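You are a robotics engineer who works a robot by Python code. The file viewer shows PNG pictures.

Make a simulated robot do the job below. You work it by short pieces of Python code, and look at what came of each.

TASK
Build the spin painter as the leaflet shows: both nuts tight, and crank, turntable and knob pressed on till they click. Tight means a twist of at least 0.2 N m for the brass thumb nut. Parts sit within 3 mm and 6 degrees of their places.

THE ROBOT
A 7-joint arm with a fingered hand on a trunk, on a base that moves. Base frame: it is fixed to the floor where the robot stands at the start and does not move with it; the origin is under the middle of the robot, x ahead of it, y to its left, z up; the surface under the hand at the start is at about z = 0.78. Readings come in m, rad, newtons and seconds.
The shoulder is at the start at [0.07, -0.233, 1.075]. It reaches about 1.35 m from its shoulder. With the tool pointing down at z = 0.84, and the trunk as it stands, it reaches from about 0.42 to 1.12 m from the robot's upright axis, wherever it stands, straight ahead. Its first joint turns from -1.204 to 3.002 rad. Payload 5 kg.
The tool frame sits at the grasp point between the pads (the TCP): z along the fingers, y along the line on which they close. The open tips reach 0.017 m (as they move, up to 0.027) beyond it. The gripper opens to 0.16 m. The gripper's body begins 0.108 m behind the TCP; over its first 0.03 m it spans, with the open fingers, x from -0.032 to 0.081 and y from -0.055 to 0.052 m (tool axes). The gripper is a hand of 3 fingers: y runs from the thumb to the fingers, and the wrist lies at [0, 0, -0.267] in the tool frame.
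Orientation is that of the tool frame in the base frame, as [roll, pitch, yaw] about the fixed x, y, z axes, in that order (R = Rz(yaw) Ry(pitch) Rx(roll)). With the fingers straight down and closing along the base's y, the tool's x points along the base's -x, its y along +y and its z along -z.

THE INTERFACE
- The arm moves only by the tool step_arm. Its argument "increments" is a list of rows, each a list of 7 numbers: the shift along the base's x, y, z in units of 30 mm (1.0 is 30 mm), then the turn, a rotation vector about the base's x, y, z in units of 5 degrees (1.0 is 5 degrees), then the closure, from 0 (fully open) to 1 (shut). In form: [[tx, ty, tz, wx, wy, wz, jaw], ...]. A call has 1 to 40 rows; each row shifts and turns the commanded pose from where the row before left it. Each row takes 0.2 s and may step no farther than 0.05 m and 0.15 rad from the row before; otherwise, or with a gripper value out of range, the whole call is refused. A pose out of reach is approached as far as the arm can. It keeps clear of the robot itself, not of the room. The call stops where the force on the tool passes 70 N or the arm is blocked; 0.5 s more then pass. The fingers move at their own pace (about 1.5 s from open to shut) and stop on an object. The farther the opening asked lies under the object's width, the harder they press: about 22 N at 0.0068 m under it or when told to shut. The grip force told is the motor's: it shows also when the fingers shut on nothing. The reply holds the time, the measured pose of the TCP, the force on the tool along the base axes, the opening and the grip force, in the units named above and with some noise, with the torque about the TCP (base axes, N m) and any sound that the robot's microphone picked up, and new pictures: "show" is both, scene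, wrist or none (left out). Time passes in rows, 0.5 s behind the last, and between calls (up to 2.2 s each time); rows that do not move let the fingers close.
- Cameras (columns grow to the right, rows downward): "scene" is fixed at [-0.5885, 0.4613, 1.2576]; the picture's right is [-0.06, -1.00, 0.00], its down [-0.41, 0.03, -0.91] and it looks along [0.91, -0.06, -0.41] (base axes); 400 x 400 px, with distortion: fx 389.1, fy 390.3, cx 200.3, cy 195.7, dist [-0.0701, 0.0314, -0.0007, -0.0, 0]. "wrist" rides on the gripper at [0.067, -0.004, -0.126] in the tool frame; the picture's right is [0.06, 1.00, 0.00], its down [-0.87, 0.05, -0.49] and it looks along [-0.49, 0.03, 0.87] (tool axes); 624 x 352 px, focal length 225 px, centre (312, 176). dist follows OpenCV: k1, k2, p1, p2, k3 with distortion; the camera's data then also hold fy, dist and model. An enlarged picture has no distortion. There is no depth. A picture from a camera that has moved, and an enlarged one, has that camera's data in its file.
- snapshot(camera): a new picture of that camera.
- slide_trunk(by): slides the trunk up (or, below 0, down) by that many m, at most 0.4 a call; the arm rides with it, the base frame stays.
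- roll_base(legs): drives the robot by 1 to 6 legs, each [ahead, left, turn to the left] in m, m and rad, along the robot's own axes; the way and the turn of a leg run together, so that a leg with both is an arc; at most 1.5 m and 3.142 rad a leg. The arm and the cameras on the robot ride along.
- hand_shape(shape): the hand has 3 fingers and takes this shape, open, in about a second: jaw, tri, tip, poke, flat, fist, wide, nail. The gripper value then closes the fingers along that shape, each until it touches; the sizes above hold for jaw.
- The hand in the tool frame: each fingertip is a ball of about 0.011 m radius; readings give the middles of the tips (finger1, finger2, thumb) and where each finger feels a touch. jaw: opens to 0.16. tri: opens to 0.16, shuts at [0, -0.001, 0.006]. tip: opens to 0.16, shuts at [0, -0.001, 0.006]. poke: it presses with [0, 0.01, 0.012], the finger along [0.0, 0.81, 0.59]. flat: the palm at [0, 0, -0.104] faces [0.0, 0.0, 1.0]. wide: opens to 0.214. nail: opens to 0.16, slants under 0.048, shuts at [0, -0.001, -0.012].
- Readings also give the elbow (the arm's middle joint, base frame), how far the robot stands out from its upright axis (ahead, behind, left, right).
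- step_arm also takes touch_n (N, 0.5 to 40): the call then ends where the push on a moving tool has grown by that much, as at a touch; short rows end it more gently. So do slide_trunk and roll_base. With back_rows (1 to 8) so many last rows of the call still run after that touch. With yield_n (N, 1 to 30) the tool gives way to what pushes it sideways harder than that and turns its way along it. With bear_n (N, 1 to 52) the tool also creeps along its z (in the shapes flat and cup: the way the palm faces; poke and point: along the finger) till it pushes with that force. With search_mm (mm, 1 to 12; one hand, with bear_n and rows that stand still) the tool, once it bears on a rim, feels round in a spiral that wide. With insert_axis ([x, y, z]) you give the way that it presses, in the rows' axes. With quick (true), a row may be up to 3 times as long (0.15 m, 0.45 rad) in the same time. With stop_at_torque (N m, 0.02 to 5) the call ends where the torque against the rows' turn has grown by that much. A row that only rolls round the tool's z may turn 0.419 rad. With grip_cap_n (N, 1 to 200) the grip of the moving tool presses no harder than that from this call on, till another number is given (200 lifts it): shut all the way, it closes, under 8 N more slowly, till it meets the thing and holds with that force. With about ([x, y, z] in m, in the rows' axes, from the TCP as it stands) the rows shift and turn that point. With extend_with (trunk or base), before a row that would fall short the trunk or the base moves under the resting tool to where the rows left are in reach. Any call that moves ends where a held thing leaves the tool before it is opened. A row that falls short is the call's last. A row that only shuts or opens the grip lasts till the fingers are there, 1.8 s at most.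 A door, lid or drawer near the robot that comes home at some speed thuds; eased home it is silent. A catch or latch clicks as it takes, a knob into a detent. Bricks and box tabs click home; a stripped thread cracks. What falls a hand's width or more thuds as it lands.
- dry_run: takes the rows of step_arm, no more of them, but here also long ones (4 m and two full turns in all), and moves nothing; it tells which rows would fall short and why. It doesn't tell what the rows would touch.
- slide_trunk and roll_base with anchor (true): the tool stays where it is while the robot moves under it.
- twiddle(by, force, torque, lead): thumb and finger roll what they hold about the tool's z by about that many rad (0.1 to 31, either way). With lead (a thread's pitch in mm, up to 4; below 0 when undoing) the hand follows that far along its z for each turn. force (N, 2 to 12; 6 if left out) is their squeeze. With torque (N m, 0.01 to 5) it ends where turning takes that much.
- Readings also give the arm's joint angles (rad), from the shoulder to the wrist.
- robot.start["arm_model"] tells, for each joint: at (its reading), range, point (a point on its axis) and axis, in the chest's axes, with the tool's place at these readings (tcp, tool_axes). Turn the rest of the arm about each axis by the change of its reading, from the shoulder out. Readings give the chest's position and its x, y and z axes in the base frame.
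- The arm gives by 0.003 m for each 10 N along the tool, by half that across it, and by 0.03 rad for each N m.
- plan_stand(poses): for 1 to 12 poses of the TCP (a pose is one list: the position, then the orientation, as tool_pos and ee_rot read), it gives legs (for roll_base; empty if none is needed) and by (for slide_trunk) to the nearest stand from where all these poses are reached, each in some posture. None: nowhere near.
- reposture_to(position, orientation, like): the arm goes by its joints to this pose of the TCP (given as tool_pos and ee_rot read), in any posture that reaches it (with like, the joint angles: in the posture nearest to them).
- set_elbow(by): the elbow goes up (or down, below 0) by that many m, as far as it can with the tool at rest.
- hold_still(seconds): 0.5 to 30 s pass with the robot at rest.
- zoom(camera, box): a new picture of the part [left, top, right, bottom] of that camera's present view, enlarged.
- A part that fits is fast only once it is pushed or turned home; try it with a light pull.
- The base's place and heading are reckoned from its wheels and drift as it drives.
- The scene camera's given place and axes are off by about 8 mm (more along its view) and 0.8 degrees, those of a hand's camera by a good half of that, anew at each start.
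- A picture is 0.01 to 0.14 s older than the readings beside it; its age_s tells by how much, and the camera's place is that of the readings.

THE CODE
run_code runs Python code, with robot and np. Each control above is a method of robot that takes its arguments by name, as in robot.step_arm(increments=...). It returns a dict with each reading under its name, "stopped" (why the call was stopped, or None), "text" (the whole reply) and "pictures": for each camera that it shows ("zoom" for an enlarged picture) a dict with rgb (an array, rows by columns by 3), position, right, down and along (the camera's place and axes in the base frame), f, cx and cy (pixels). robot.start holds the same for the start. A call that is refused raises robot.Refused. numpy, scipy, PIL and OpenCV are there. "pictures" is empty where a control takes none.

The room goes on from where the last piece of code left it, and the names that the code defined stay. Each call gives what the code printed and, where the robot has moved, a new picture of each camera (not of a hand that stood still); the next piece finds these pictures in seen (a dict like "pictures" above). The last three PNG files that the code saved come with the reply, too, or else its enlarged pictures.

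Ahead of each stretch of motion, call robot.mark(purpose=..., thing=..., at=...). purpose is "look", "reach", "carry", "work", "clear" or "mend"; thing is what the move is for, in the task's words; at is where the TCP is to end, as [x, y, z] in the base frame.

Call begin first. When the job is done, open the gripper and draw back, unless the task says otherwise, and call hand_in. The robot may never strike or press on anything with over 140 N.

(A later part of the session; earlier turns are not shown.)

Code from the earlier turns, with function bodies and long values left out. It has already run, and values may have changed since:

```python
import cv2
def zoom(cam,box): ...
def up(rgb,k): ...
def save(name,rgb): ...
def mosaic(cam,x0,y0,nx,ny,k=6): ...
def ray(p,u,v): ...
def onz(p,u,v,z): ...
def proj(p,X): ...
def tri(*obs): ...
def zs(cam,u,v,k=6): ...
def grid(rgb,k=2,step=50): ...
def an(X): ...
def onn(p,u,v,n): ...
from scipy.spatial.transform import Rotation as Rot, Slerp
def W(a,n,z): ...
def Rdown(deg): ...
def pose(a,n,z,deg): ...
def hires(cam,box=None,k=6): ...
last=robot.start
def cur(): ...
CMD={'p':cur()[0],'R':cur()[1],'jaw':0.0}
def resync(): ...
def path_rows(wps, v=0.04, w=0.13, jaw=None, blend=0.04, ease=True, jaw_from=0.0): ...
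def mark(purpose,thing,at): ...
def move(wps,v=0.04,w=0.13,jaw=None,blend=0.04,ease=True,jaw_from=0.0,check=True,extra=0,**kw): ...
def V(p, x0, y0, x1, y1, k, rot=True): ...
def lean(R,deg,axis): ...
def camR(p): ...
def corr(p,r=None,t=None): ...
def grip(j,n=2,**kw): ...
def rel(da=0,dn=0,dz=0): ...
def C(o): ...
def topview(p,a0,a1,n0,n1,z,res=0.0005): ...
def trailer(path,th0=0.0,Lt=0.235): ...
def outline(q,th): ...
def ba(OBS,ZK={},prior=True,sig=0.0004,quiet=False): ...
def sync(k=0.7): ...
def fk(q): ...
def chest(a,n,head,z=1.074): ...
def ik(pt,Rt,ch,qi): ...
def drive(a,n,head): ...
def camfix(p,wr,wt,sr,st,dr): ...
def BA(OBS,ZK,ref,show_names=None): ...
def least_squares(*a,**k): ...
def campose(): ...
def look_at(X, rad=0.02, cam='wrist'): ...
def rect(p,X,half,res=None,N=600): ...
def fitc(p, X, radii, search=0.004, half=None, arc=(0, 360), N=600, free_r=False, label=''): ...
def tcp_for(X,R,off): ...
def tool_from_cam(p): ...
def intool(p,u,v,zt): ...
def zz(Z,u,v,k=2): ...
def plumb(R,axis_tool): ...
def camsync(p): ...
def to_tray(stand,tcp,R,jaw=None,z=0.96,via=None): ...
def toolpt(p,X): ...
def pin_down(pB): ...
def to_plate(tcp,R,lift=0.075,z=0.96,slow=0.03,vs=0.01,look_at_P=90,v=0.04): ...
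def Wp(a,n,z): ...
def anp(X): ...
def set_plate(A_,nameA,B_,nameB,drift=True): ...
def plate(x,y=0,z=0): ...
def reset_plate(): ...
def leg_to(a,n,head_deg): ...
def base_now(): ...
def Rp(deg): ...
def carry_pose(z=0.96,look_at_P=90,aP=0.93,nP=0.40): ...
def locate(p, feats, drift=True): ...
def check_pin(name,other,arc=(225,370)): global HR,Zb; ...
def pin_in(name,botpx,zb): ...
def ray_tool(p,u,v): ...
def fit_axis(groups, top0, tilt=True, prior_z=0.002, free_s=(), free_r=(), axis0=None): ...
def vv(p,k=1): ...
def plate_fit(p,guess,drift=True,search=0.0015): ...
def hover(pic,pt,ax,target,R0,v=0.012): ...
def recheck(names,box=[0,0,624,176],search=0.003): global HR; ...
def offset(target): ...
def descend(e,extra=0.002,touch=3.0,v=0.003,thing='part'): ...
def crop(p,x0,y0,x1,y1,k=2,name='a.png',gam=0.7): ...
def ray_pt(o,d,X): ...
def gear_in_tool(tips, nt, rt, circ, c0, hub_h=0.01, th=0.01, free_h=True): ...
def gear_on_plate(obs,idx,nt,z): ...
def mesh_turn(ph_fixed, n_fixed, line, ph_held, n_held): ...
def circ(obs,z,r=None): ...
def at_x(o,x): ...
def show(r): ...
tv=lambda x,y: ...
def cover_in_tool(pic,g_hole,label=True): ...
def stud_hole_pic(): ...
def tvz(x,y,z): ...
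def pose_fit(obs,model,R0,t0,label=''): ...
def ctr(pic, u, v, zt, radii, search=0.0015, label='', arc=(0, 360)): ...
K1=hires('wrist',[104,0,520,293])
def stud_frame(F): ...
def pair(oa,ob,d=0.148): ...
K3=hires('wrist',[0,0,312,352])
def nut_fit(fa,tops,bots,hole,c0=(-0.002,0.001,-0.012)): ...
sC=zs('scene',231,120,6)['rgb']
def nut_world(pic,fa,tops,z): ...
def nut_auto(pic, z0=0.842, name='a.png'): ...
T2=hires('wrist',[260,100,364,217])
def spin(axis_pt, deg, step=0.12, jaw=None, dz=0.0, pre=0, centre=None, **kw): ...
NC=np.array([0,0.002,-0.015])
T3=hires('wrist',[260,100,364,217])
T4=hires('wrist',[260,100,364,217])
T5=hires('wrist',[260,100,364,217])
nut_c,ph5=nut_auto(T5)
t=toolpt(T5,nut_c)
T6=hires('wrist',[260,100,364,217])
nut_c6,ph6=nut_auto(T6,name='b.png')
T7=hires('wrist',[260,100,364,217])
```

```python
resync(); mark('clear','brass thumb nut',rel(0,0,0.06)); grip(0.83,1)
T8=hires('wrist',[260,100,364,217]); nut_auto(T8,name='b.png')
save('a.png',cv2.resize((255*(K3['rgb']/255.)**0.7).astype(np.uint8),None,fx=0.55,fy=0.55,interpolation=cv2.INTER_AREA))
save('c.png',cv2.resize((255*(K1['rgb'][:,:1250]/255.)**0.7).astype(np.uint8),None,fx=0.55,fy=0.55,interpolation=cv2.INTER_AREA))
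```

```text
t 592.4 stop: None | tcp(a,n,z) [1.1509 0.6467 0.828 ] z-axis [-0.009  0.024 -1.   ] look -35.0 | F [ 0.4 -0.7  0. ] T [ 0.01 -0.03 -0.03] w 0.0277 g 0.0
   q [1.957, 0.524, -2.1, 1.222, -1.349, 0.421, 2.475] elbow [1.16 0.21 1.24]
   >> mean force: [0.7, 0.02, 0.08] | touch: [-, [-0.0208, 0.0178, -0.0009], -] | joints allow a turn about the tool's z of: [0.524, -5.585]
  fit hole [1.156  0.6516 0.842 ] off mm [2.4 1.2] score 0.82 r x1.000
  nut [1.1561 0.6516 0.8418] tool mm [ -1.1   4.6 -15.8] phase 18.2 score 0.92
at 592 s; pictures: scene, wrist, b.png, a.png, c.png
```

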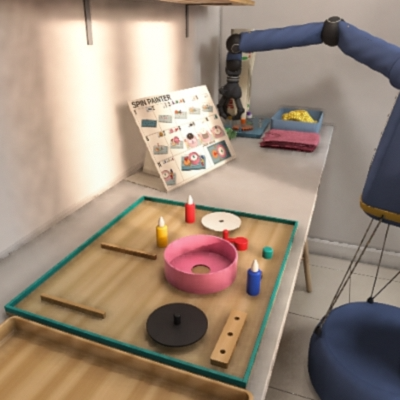

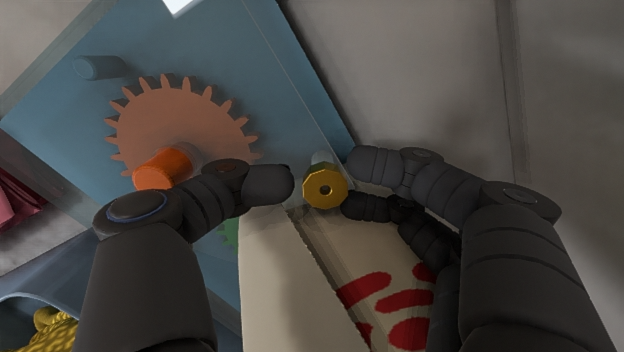

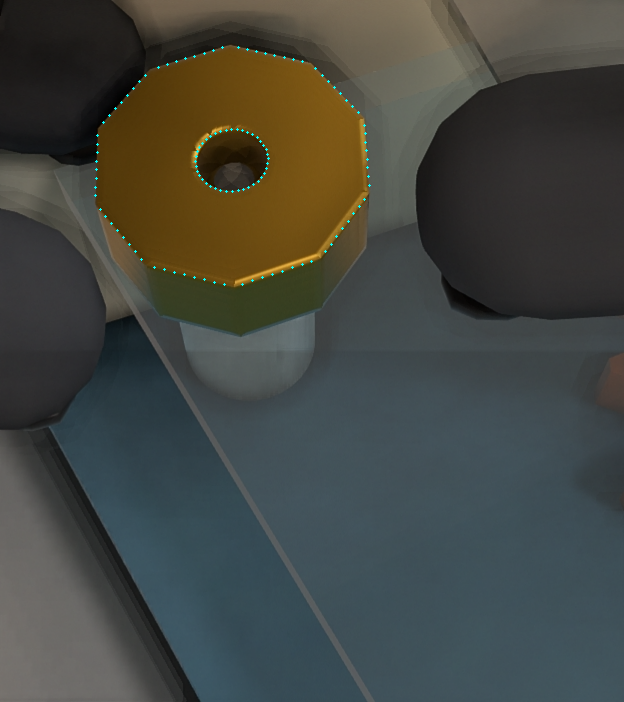

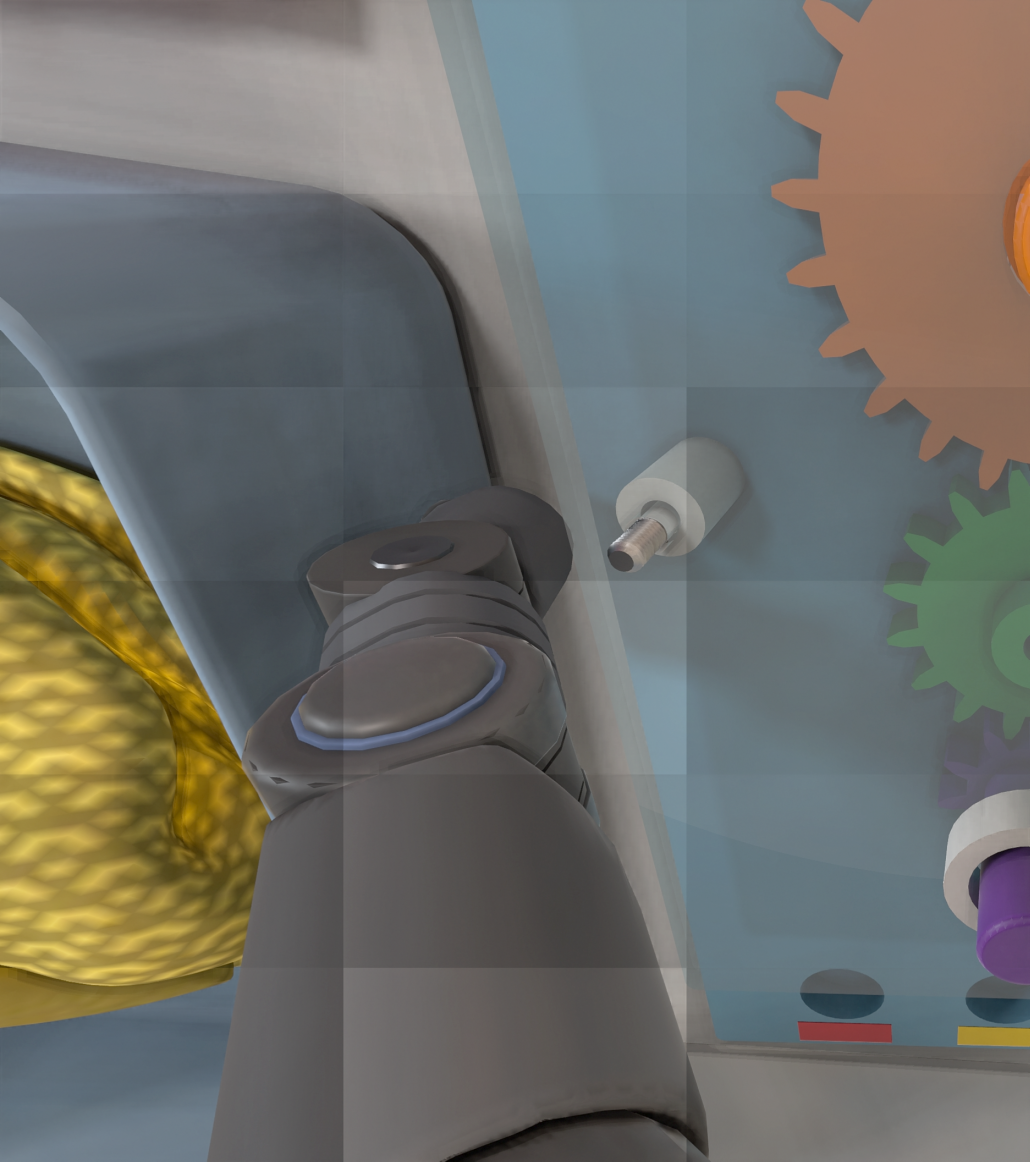

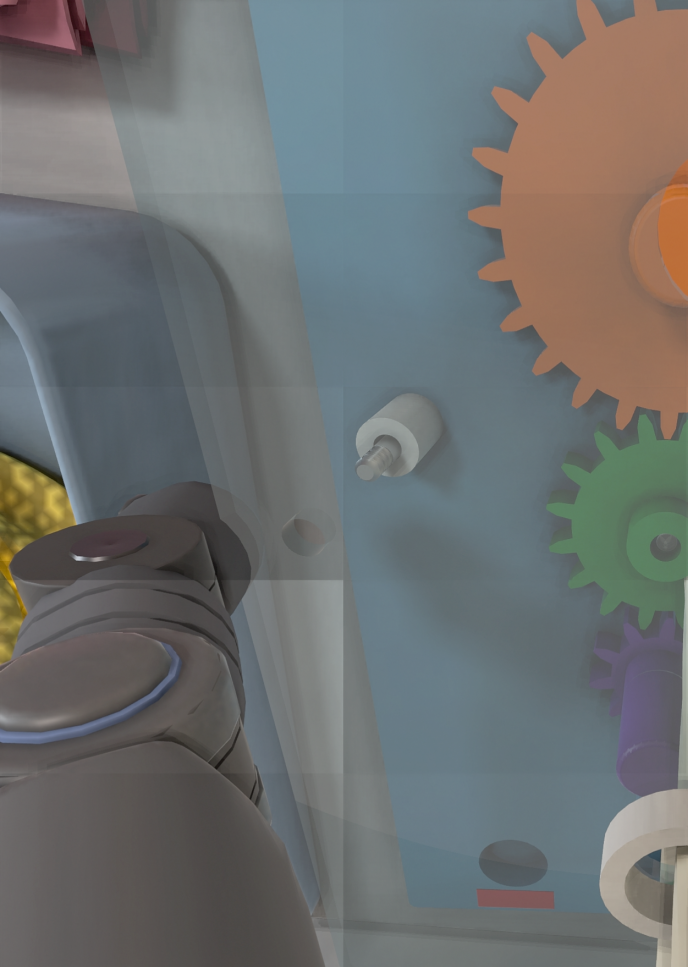

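```python
for z in (0.850,0.858,0.866):
    for P,pts_,sp in ((K3,[(75,385),(165,580),(240,722)],(622,560)),(K1,[(25,325),(55,420),(78,515)],(366,471))):
        s=onz(corr(P),sp[0]/.55,sp[1]/.55,0.838); print(z,[(an(onz(corr(P),u/.55,v/.55,z)-s)[:2]*1000).round(0) for u,v in pts_])
print('foot',[(an(onz(corr(K3),u/.55,v/.55,0.781)-onz(corr(K3),622/.55,560/.55,0.838))[:2]*1000).round(0) for u,v in [(455,320),(492,480)]])
save('a.png',up(zs('scene',275,120,5)['rgb'],2))
```

```text
0.85 [array([-28., -60.]), array([  2., -62.]), array([ 29., -63.])]
0.85 [array([-32., -59.]), array([-12., -60.]), array([ 10., -62.])]
0.858 [array([-31., -50.]), array([ -4., -52.]), array([ 22., -53.])]
0.858 [array([-34., -52.]), array([-15., -53.]), array([  6., -55.])]
0.866 [array([-34., -40.]), array([ -9., -42.]), array([ 14., -43.])]
0.866 [array([-36., -46.]), array([-18., -46.]), array([  2., -48.])]
foot [array([-24., -57.]), array([ 13., -59.])]
at 592 s; pictures: a.png
```

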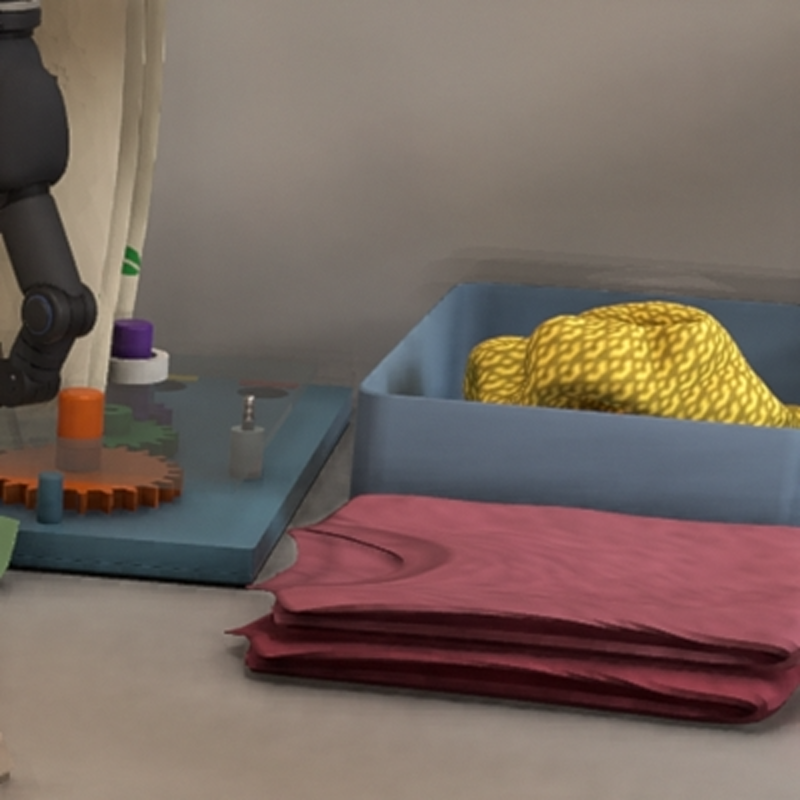

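```python
CMD['p'],CMD['R']=tool_from_cam(T8); cp,cR_=carry_pose(0.96,100)
r=move([(rel(0,0,0.085),None),(cp,cR_)],blend=0.04,v=0.04,w=0.145)
NA=Wp(-0.07,0.295,0.802); mark('reach','brass thumb nut',NA)
show(robot.hand_shape(shape='tip')); CMD['jaw']=0.0
drive(0.24,-0.20,112)
RN=Rp(180); tg=NA+np.array([0,0,0.07])+W(0.012,-0.012,0); p=CMD['p'].copy(); mid=np.r_[p[:2]+(tg[:2]-p[:2])*0.8,0.915]
r=move([(mid,RN),(tg,RN)],blend=0.05,extra=1,jaw=0.83)
A1=hires('wrist',[0,0,520,293]); save('a.png',topview(corr(A1),-0.20,0.10,0.25,0.58,0.802,0.0003)); print(an(corr(A1)['position']))
```

```text
t 596.9 stop: None | tcp(a,n,z) [0.8889 0.3429 0.9611] z-axis [-0.008  0.002 -1.   ] look 96.9 | F [ 0.3 -1.2  0.3] T [0.   0.04 0.01] w 0.0276 g 0.0
   q [2.48, 0.672, -2.126, 2.246, -1.187, 0.569, 0.998] elbow [1.16 0.02 1.42]
   >> joints allow a turn about the tool's z of: [1.92, -4.014]
   err mm [-0.1 -1.9  1.1] deg 0.48
t 597.8 stop: None | tcp(a,n,z) [0.8881 0.3438 0.9621] z-axis [-0.005 -0.001 -1.   ] look 96.8 | F [ 0.4  0.3 -0.1] T [-0.01  0.    0.05] w 0.1556 g 0.1
   q [2.478, 0.67, -2.126, 2.246, -1.189, 0.569, 0.997] elbow [1.16 0.02 1.42]
t 600.4 stop: None | tcp(a,n,z) [0.219  0.4037 0.9614] z-axis [-0.003 -0.002 -1.   ] look 136.8 | F [-0.1 -0.8  0. ] T [-0.01 -0.03  0.03] w 0.1602 g 0.1
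   q [2.478, 0.67, -2.126, 2.246, -1.189, 0.569, 0.998] elbow [0.64 0.33 1.42]
   base [ 0.2316 -0.1962] 108.8
t 603.4 stop: None | tcp(a,n,z) [-0.0351  0.3036  0.8695] z-axis [-0.004  0.001 -1.   ] look 175.8 | F [-0.1  0.2 -0.2] T [ 0.02 -0.05 -0.01] w 0.0281 g 0.0
   q [2.262, 0.182, -1.976, 2.11, -0.993, 0.443, 0.75] elbow [0.35 0.38 1.42]
   >> joints allow a turn about the tool's z of: [2.269, -3.84]
   err mm [ 1.2  0.4 -2.5] deg 0.32
[0.0337 0.3051 0.9933]
at 603 s; pictures: scene, wrist, a.png
```

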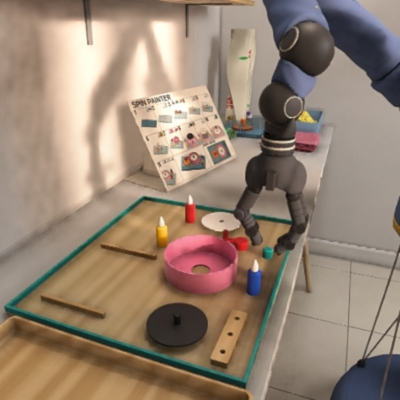

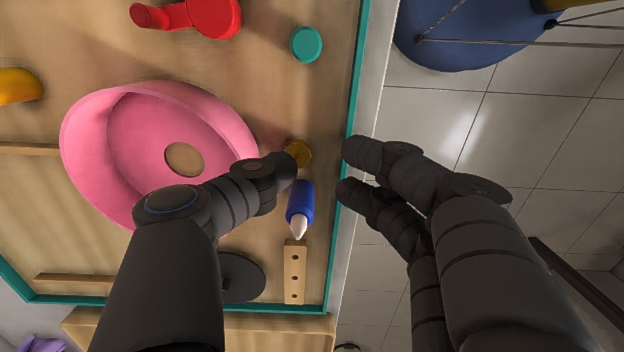

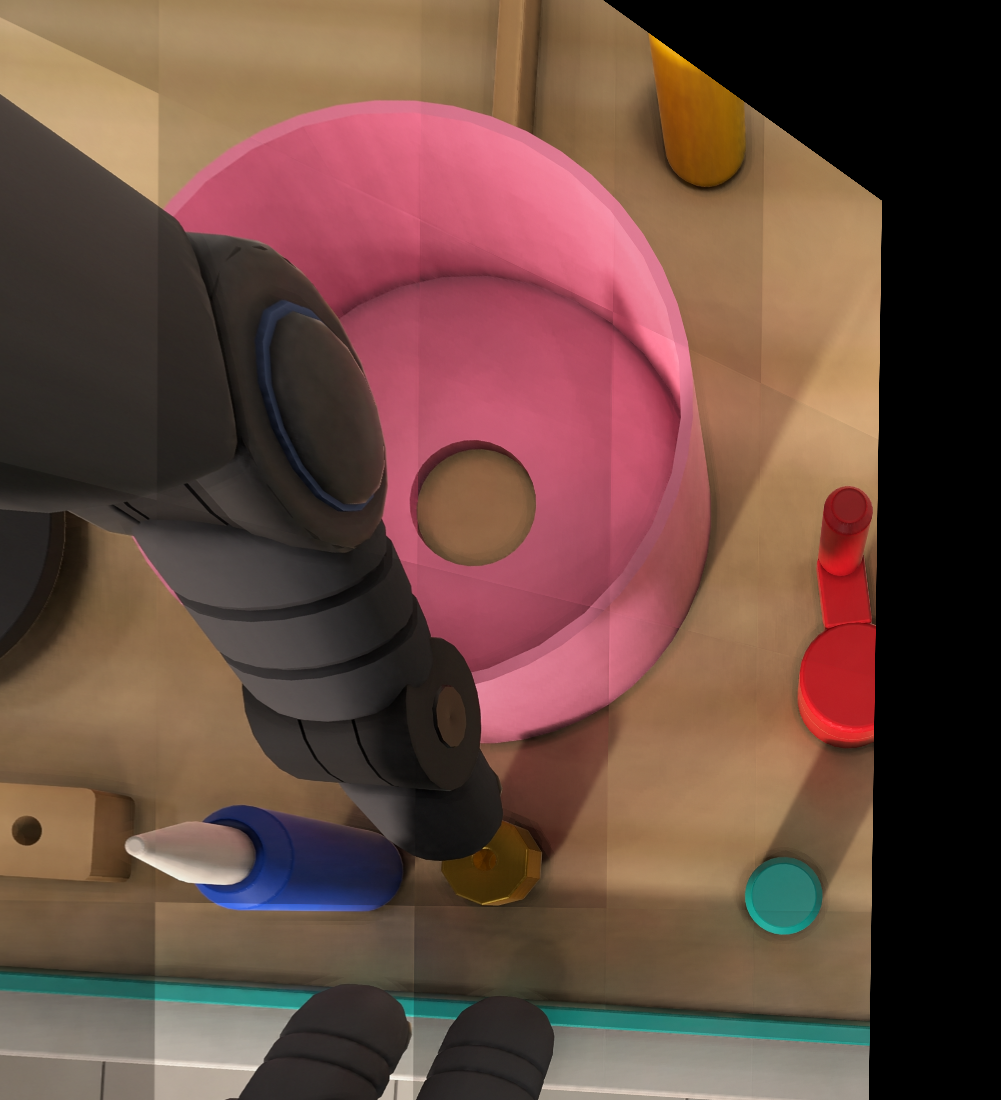

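```python
CMD['p'],CMD['R']=tool_from_cam(A1); RN=Rdown(176)
p0=W(-0.0304,0.319,0.829); p1=W(-0.0439,0.3536,0.829)
mark('work','bowl',p1)
r=move([(p0+[0,0,0.015],RN),(p0,RN),(p1,RN)],v=0.008,blend=0.008,touch_n=7.0)
nutA=W(-0.0548,0.322,0.802); tg=tcp_for(nutA,RN,[0,0.003,0.0045]); mark('reach','brass thumb nut',tg)
if not r['stopped']:
    r=move([(tg+[0,0,0.021],RN)],v=0.012,extra=1)
A2=hires('wrist',[0,0,520,293]); save('a.png',topview(corr(A2),-0.20,0.10,0.25,0.58,0.802,0.0003)); print(an(corr(A2)['position']))
```

```text
t 607.1 stop: None | tcp(a,n,z) [-0.0425  0.3535  0.8296] z-axis [ 0.002  0.    -1.   ] look 176.2 | F [ 0.4 -0.5  0.6] T [ 0.01 -0.   -0.02] w 0.0282 g 0.0
   q [2.206, 0.169, -2.059, 2.026, -0.976, 0.407, 0.648] elbow [0.34 0.4  1.39]
   >> touch: [-, -, [-0.0061, -0.041, -0.0038]] | joints allow a turn about the tool's z of: [2.443, -3.84]
   err mm [ 1.4 -0.1  0.6] deg 0.23
t 608.2 stop: None | tcp(a,n,z) [-0.0549  0.3235  0.8284] z-axis [ 0.002  0.001 -1.   ] look 176.2 | F [-0.5 -0.7 -0.1] T [ 0.04 -0.01  0.03] w 0.0282 g 0.0
   q [2.201, 0.14, -2.025, 2.051, -0.981, 0.394, 0.707] elbow [0.33 0.4  1.39]
   >> joints allow a turn about the tool's z of: [2.269, -3.84]
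   err mm [-0.3 -1.5  0.9] deg 0.24
[0.0151 0.3257 0.9513]
at 608 s; pictures: scene, wrist, a.png
```

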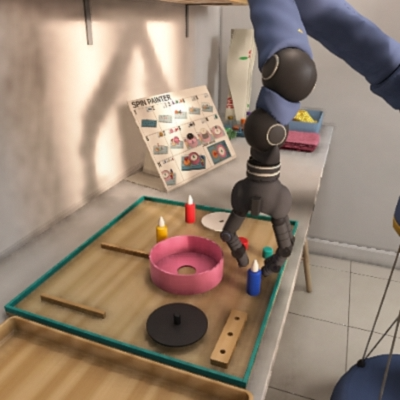

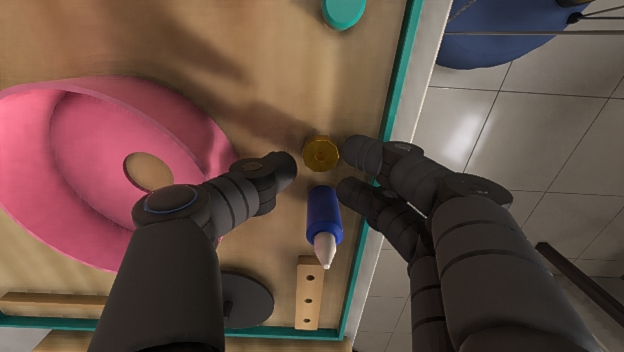

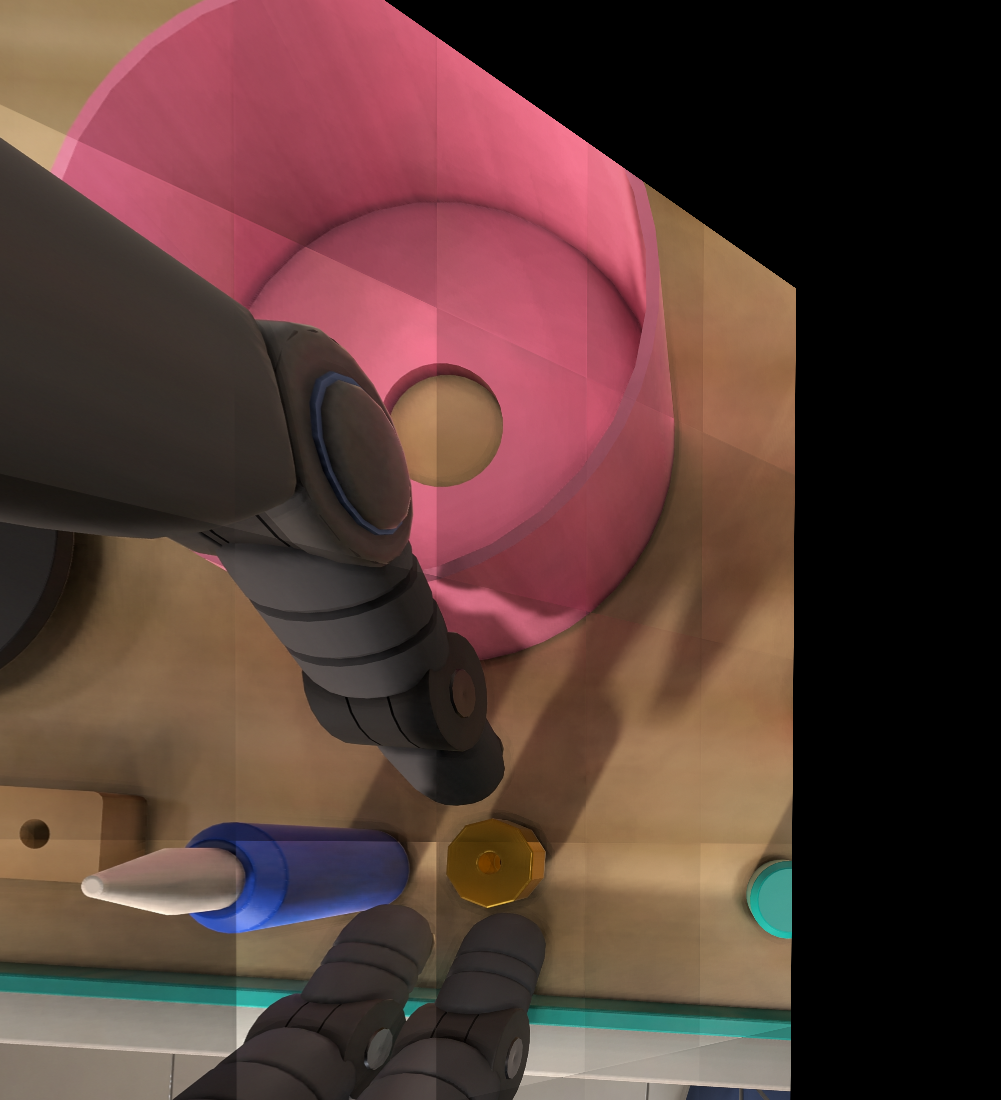

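```python
A3=hires('wrist',[260,100,364,217]); nutA,ph=nut_auto(A3,0.802,'b.png'); CMD['p'],CMD['R']=tool_from_cam(A3)
RN=Rdown(176)*Rot.from_rotvec([np.radians(-1.0),0,0])
tg=tcp_for(nutA,RN,[-0.0003,0.0025,0.0045]); mark('reach','brass thumb nut',tg)
r=move([(tg+[0,0,0.012],RN),(tg-[0,0,0.004],RN)],v=0.004,blend=0.004,ease=False,touch_n=3.0)
A4=hires('wrist',[260,100,364,217]); nA,ph=nut_auto(A4,0.802,'b.png'); t=toolpt(A4,nA); print(last['fingertips'])
```

```text
fit hole [-0.0533  0.3212  0.802 ] off mm [ 0.6 -0.9] score 0.78 r x1.000
  nut [-0.0538  0.3211  0.8009] tool mm [ 0.1  3.  27. ] phase 25.9 score 0.82
t 610.2 stop: stopped in row 7: the force on the tool changed by as much as was asked; the commanded pose now lies on the row's line, as far along as the tool got | tcp(a,n,z) [-0.055   0.3235  0.8075] z-axis [-0.003 -0.017 -1.   ] look 176.1 | F [-1.2  0.2  1.6] T [ 0.08 -0.02  0.04] w 0.0285 g 0.0
   q [2.162, 0.141, -2.035, 2.047, -0.97, 0.368, 0.7] elbow [0.32 0.41 1.37]
   >> touch: [-, -, [0.0018, -0.0294, 0.0187]] | joints allow a turn about the tool's z of: [2.269, -3.84] | stopped in row 7: the force on the tool changed by as much as was asked; the commanded pose now lies on the row's line, as far along as the tool got
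   err mm [-1.7 -0.2  6.1] deg 0.14
  fit hole [-0.0543  0.3216  0.802 ] off mm [ 1.1 -0.8] score 0.82 r x1.000
  nut [-0.0548  0.3216  0.801 ] tool mm [0.6 2.7 4.7] phase 25.3 score 0.85
[[0.0144, 0.0241, 0.0064], [-0.0147, 0.0235, 0.0061], [0.0, -0.0261, 0.0036]]
at 610 s; pictures: scene, wrist, b.png
```

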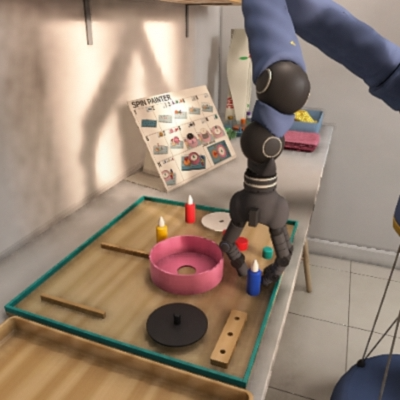

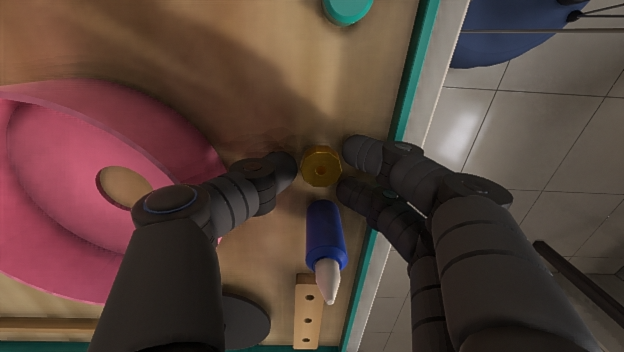

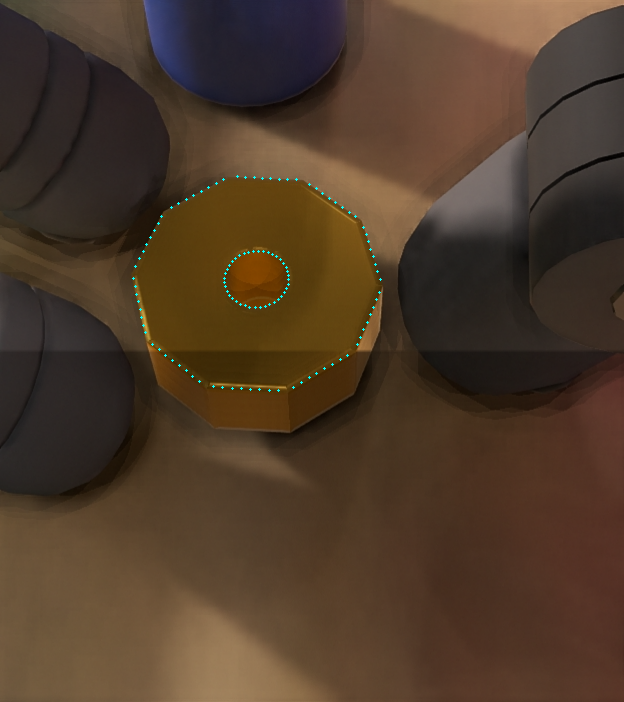

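```python
r=grip(1.0,3,grip_cap_n=7,bear_n=4); resync(); print(last['fingertips'])
A5=hires('wrist',[260,100,364,217])
mark('carry','brass thumb nut',plate('stF'))
r=move([(rel(0,0,0.016),None)],v=0.004,ease=False,check=False)
A6=hires('wrist',[260,100,364,217]); save('b.png',A5['rgb'][::-1,::-1]); fa=crop(A6,60,100,460,500,3,'a.png')
```

```text
t 611.9 stop: None | tcp(a,n,z) [-0.0552  0.3237  0.8072] z-axis [-0.003 -0.017 -1.   ] look 176.0 | F [0.6 0.5 5.2] T [ 0.13 -0.04 -0.04] w 0.0182 g 7.2
   q [2.161, 0.141, -2.035, 2.047, -0.97, 0.368, 0.7] elbow [0.32 0.41 1.37]
   >> mean force: [0.64, 0.54, 3.4] | touch: [[0.012, 0.0121, 0.0061], [-0.0068, 0.0136, 0.0061], [0.0007, -0.0156, 0.0111]] | joints allow a turn about the tool's z of: [2.269, -3.84]
[[0.0151, 0.0183, 0.0061], [-0.0148, 0.0174, 0.0059], [-0.0003, -0.0198, 0.0037]]
t 613.1 stop: None | tcp(a,n,z) [-0.0551  0.3234  0.8205] z-axis [-0.004 -0.018 -1.   ] look 176.3 | F [-0.7  0.3 -0.3] T [ 0.04 -0.01 -0.03] w 0.0178 g 7.1
   q [2.176, 0.15, -2.021, 2.046, -0.979, 0.391, 0.698] elbow [0.33 0.41 1.38]
   >> touch: [[0.0122, 0.0123, 0.0054], [-0.0074, 0.0129, 0.0067], [0.0021, -0.0113, 0.0044]] | joints allow a turn about the tool's z of: [2.269, -3.84]
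   err mm [ 0.1 -0.3 -2.7] deg 0.35
at 613 s; pictures: scene, wrist, b.png, a.png
```

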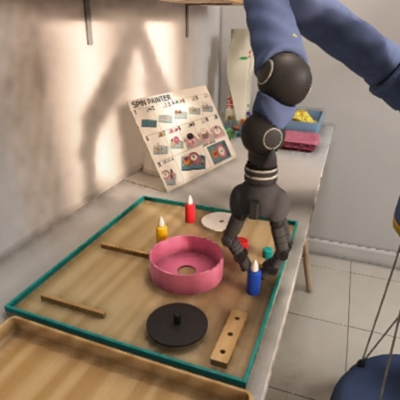

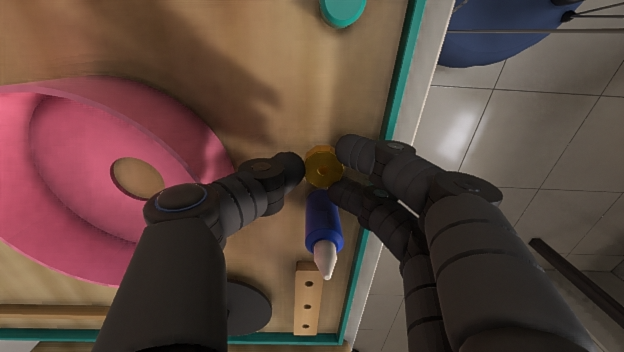

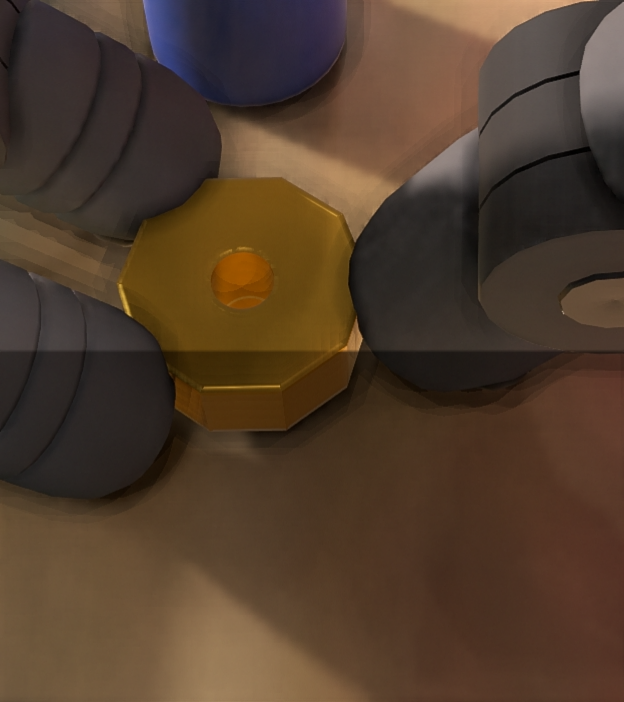

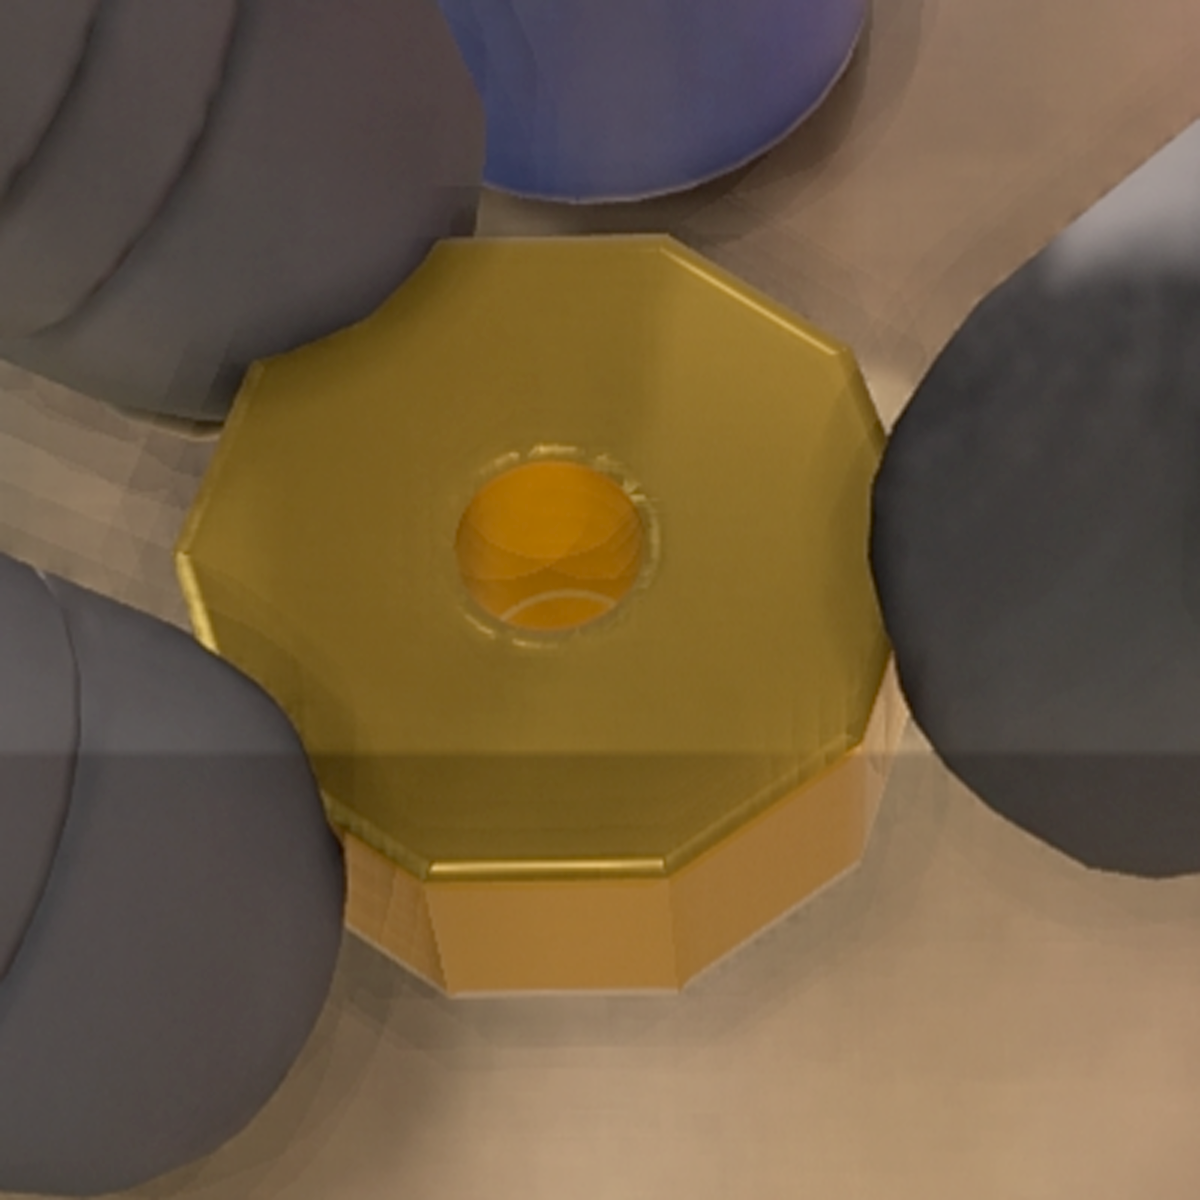

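```python
def nut_fit(fa,tops,bots,hole,c0=(-0.002,0.001,-0.012)):
    return gear_in_tool([(i,0,fa([p])[0]) for i,p in tops.items()]+[(i,0.0108,fa([p])[0]) for i,p in bots.items()],10,0.0135,[(0.00345,0,fa(hole))],np.array(c0),th=0.0108)
nct,nax,nph=nut_fit(fa,{0:(668,235),-3:(175,553),-5:(427,882),-6:(670,878),-7:(862,745),-9:(848,347)},{-5:(448,995),-6:(680,990),-7:(862,862)},[(455,548),(643,540),(552,461),(547,631)],(0,0.004,0.004))
sync(); cp,cR_=carry_pose(0.95,125)
r=move([(rel(0.003,-0.003,0.03),None)],v=0.015,ease=False,check=False)
A7=hires('wrist',[260,100,364,217])
def shift_px(P,Q,box):
    a=cv2.cvtColor(P['rgb'],cv2.COLOR_RGB2GRAY).astype(np.float32); b=cv2.cvtColor(Q['rgb'],cv2.COLOR_RGB2GRAY).astype(np.float32)
    x0,y0,x1,y1=box; m=cv2.matchTemplate(b[y0-20:y1+20,x0-20:x1+20],a[y0:y1,x0:x1],cv2.TM_CCOEFF_NORMED); _,s,_,l=cv2.minMaxLoc(m); return l[0]-20,l[1]-20,round(s,2)
bx=(330,375,430,470); print(shift_px(A6,A7,bx))
save('a.png',np.hstack([A6['rgb'][::-1,::-1],A7['rgb'][::-1,::-1]]))
```

```text
face mm [0.9 4.1 5.1] +- [0.6 0.1 1.1] tilt [-1.2 -1.2] +- [0.4 0.6] phase -166.4 rt,h,th [13.6 10.  10.8] rms 0.46
t 614.2 stop: None | tcp(a,n,z) [-0.05    0.3198  0.8513] z-axis [ 0.005 -0.024 -1.   ] look 176.0 | F [ 0.  -0.5 -0.2] T [ 0.01 -0.02  0.01] w 0.0178 g 6.6
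   q [2.218, 0.161, -2.0, 2.046, -0.993, 0.452, 0.696] elbow [0.34 0.39 1.4 ]
   >> touch: [[0.0124, 0.0123, 0.0056], [-0.0071, 0.0138, 0.006], [0.0013, -0.0111, 0.0052]] | joints allow a turn about the tool's z of: [2.269, -3.84]
   err mm [ 2.1 -0.6 -0. ] deg 0.66
(0, 0, 0.7)
at 614 s; pictures: scene, wrist, a.png
```

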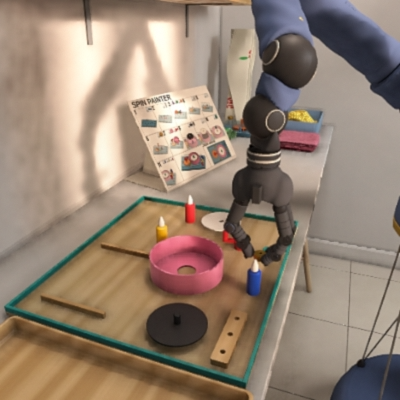

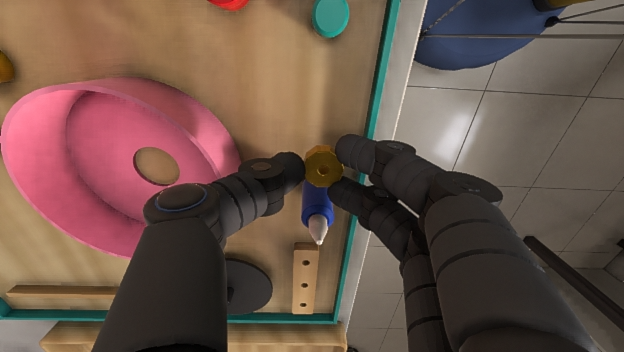

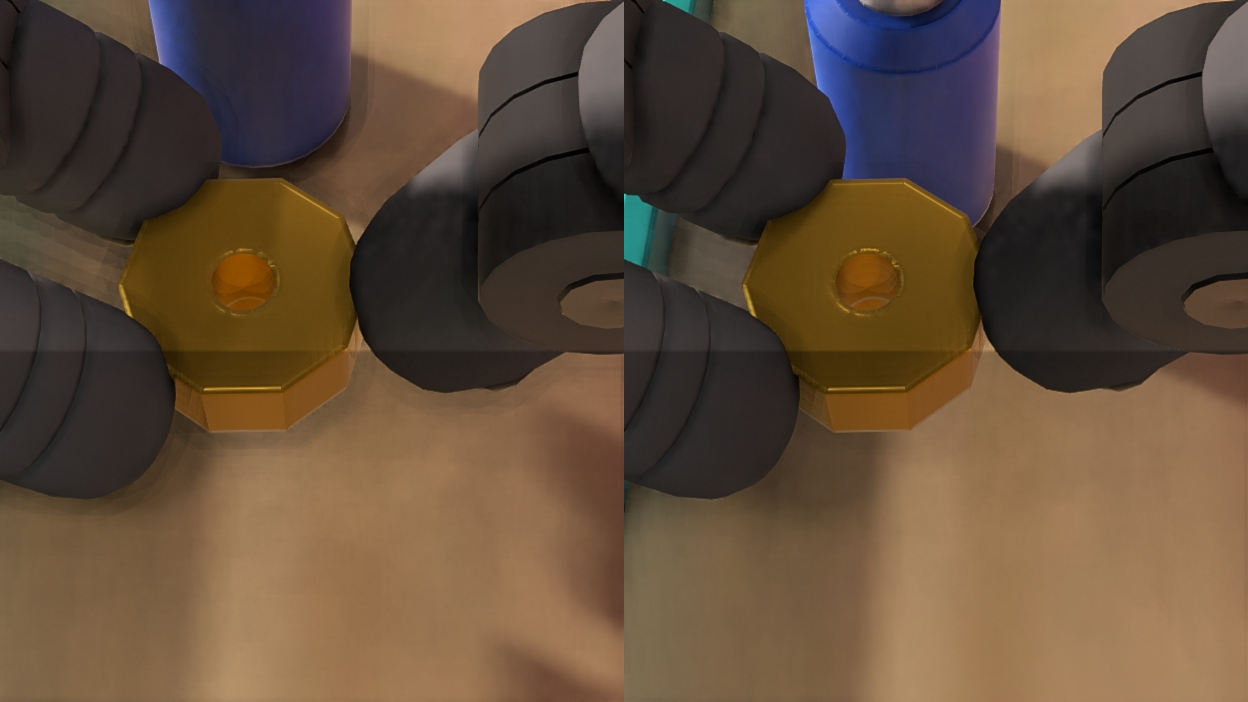

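```python
nb=nct+nax*0.0138
reset_plate(); RNF=plumb(Rp(122),nax); tg=tcp_for(plate('stF',0,0.024),RNF,nb)
mark('carry','brass thumb nut',plate('stF'))
r=to_plate(tg,RNF,lift=0.05,slow=0,look_at_P=125,v=0.03,z=0.95)
B1=hires('wrist',[0,0,416,235]); save('a.png',cv2.resize(B1['rgb'][::-1,::-1],None,fx=0.55,fy=0.55,interpolation=cv2.INTER_AREA))
N5=hires('wrist',[260,70,364,187.3]); fa=crop(N5,60,0,560,620,2,'b.png')
```

```text
t 617.2 stop: None | tcp(a,n,z) [0.2183 0.4065 0.9499] z-axis [ 0.    -0.003 -1.   ] look 162.2 | F [ 0.1 -0.  -0.1] T [-0.04  0.    0.04] w 0.0175 g 7.3
   q [2.471, 0.66, -2.145, 2.246, -1.169, 0.55, 0.56] elbow [0.64 0.33 1.42]
   >> touch: [[0.0109, 0.0122, 0.0055], [-0.0074, 0.0128, 0.0054], [-0.0006, -0.0112, 0.0048]] | joints allow a turn about the tool's z of: [2.443, -3.491]
   err mm [-1.3  0.5 -0.1] deg 0.52
t 619.5 stop: None | tcp(a,n,z) [0.8962 0.3431 0.9495] z-axis [ 0.001 -0.002 -1.   ] look 121.2 | F [-0.6  0.7 -0.6] T [-0.01 -0.06  0.01] w 0.0177 g 7.1
   q [2.47, 0.656, -2.143, 2.246, -1.169, 0.552, 0.562] elbow [1.16 0.02 1.42]
   >> touch: [[0.0112, 0.0124, 0.0057], [-0.0066, 0.0134, 0.0041], [0.0004, -0.0106, 0.0043]]
   base [ 0.5152 -0.1207] 67.6
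t 623.1 stop: None | tcp(a,n,z) [1.1611 0.5045 0.8805] z-axis [-0.006 -0.028 -1.   ] look 118.0 | F [ 0.  -0.3 -0.7] T [0.   0.01 0.01] w 0.0176 g 4.7
   q [2.25, 0.642, -2.356, 1.599, -1.244, 0.529, -0.058] elbow [1.19 0.09 1.34]
   >> touch: [[0.0096, 0.0109, 0.0065], [-0.0081, 0.0124, 0.0061], [-0.0024, -0.0105, 0.0051]] | joints allow a turn about the tool's z of: [3.142, -2.967]
   err mm [ 2.4 -0.3  0.2] deg 0.09
at 623 s; pictures: scene, wrist, a.png, b.png
```

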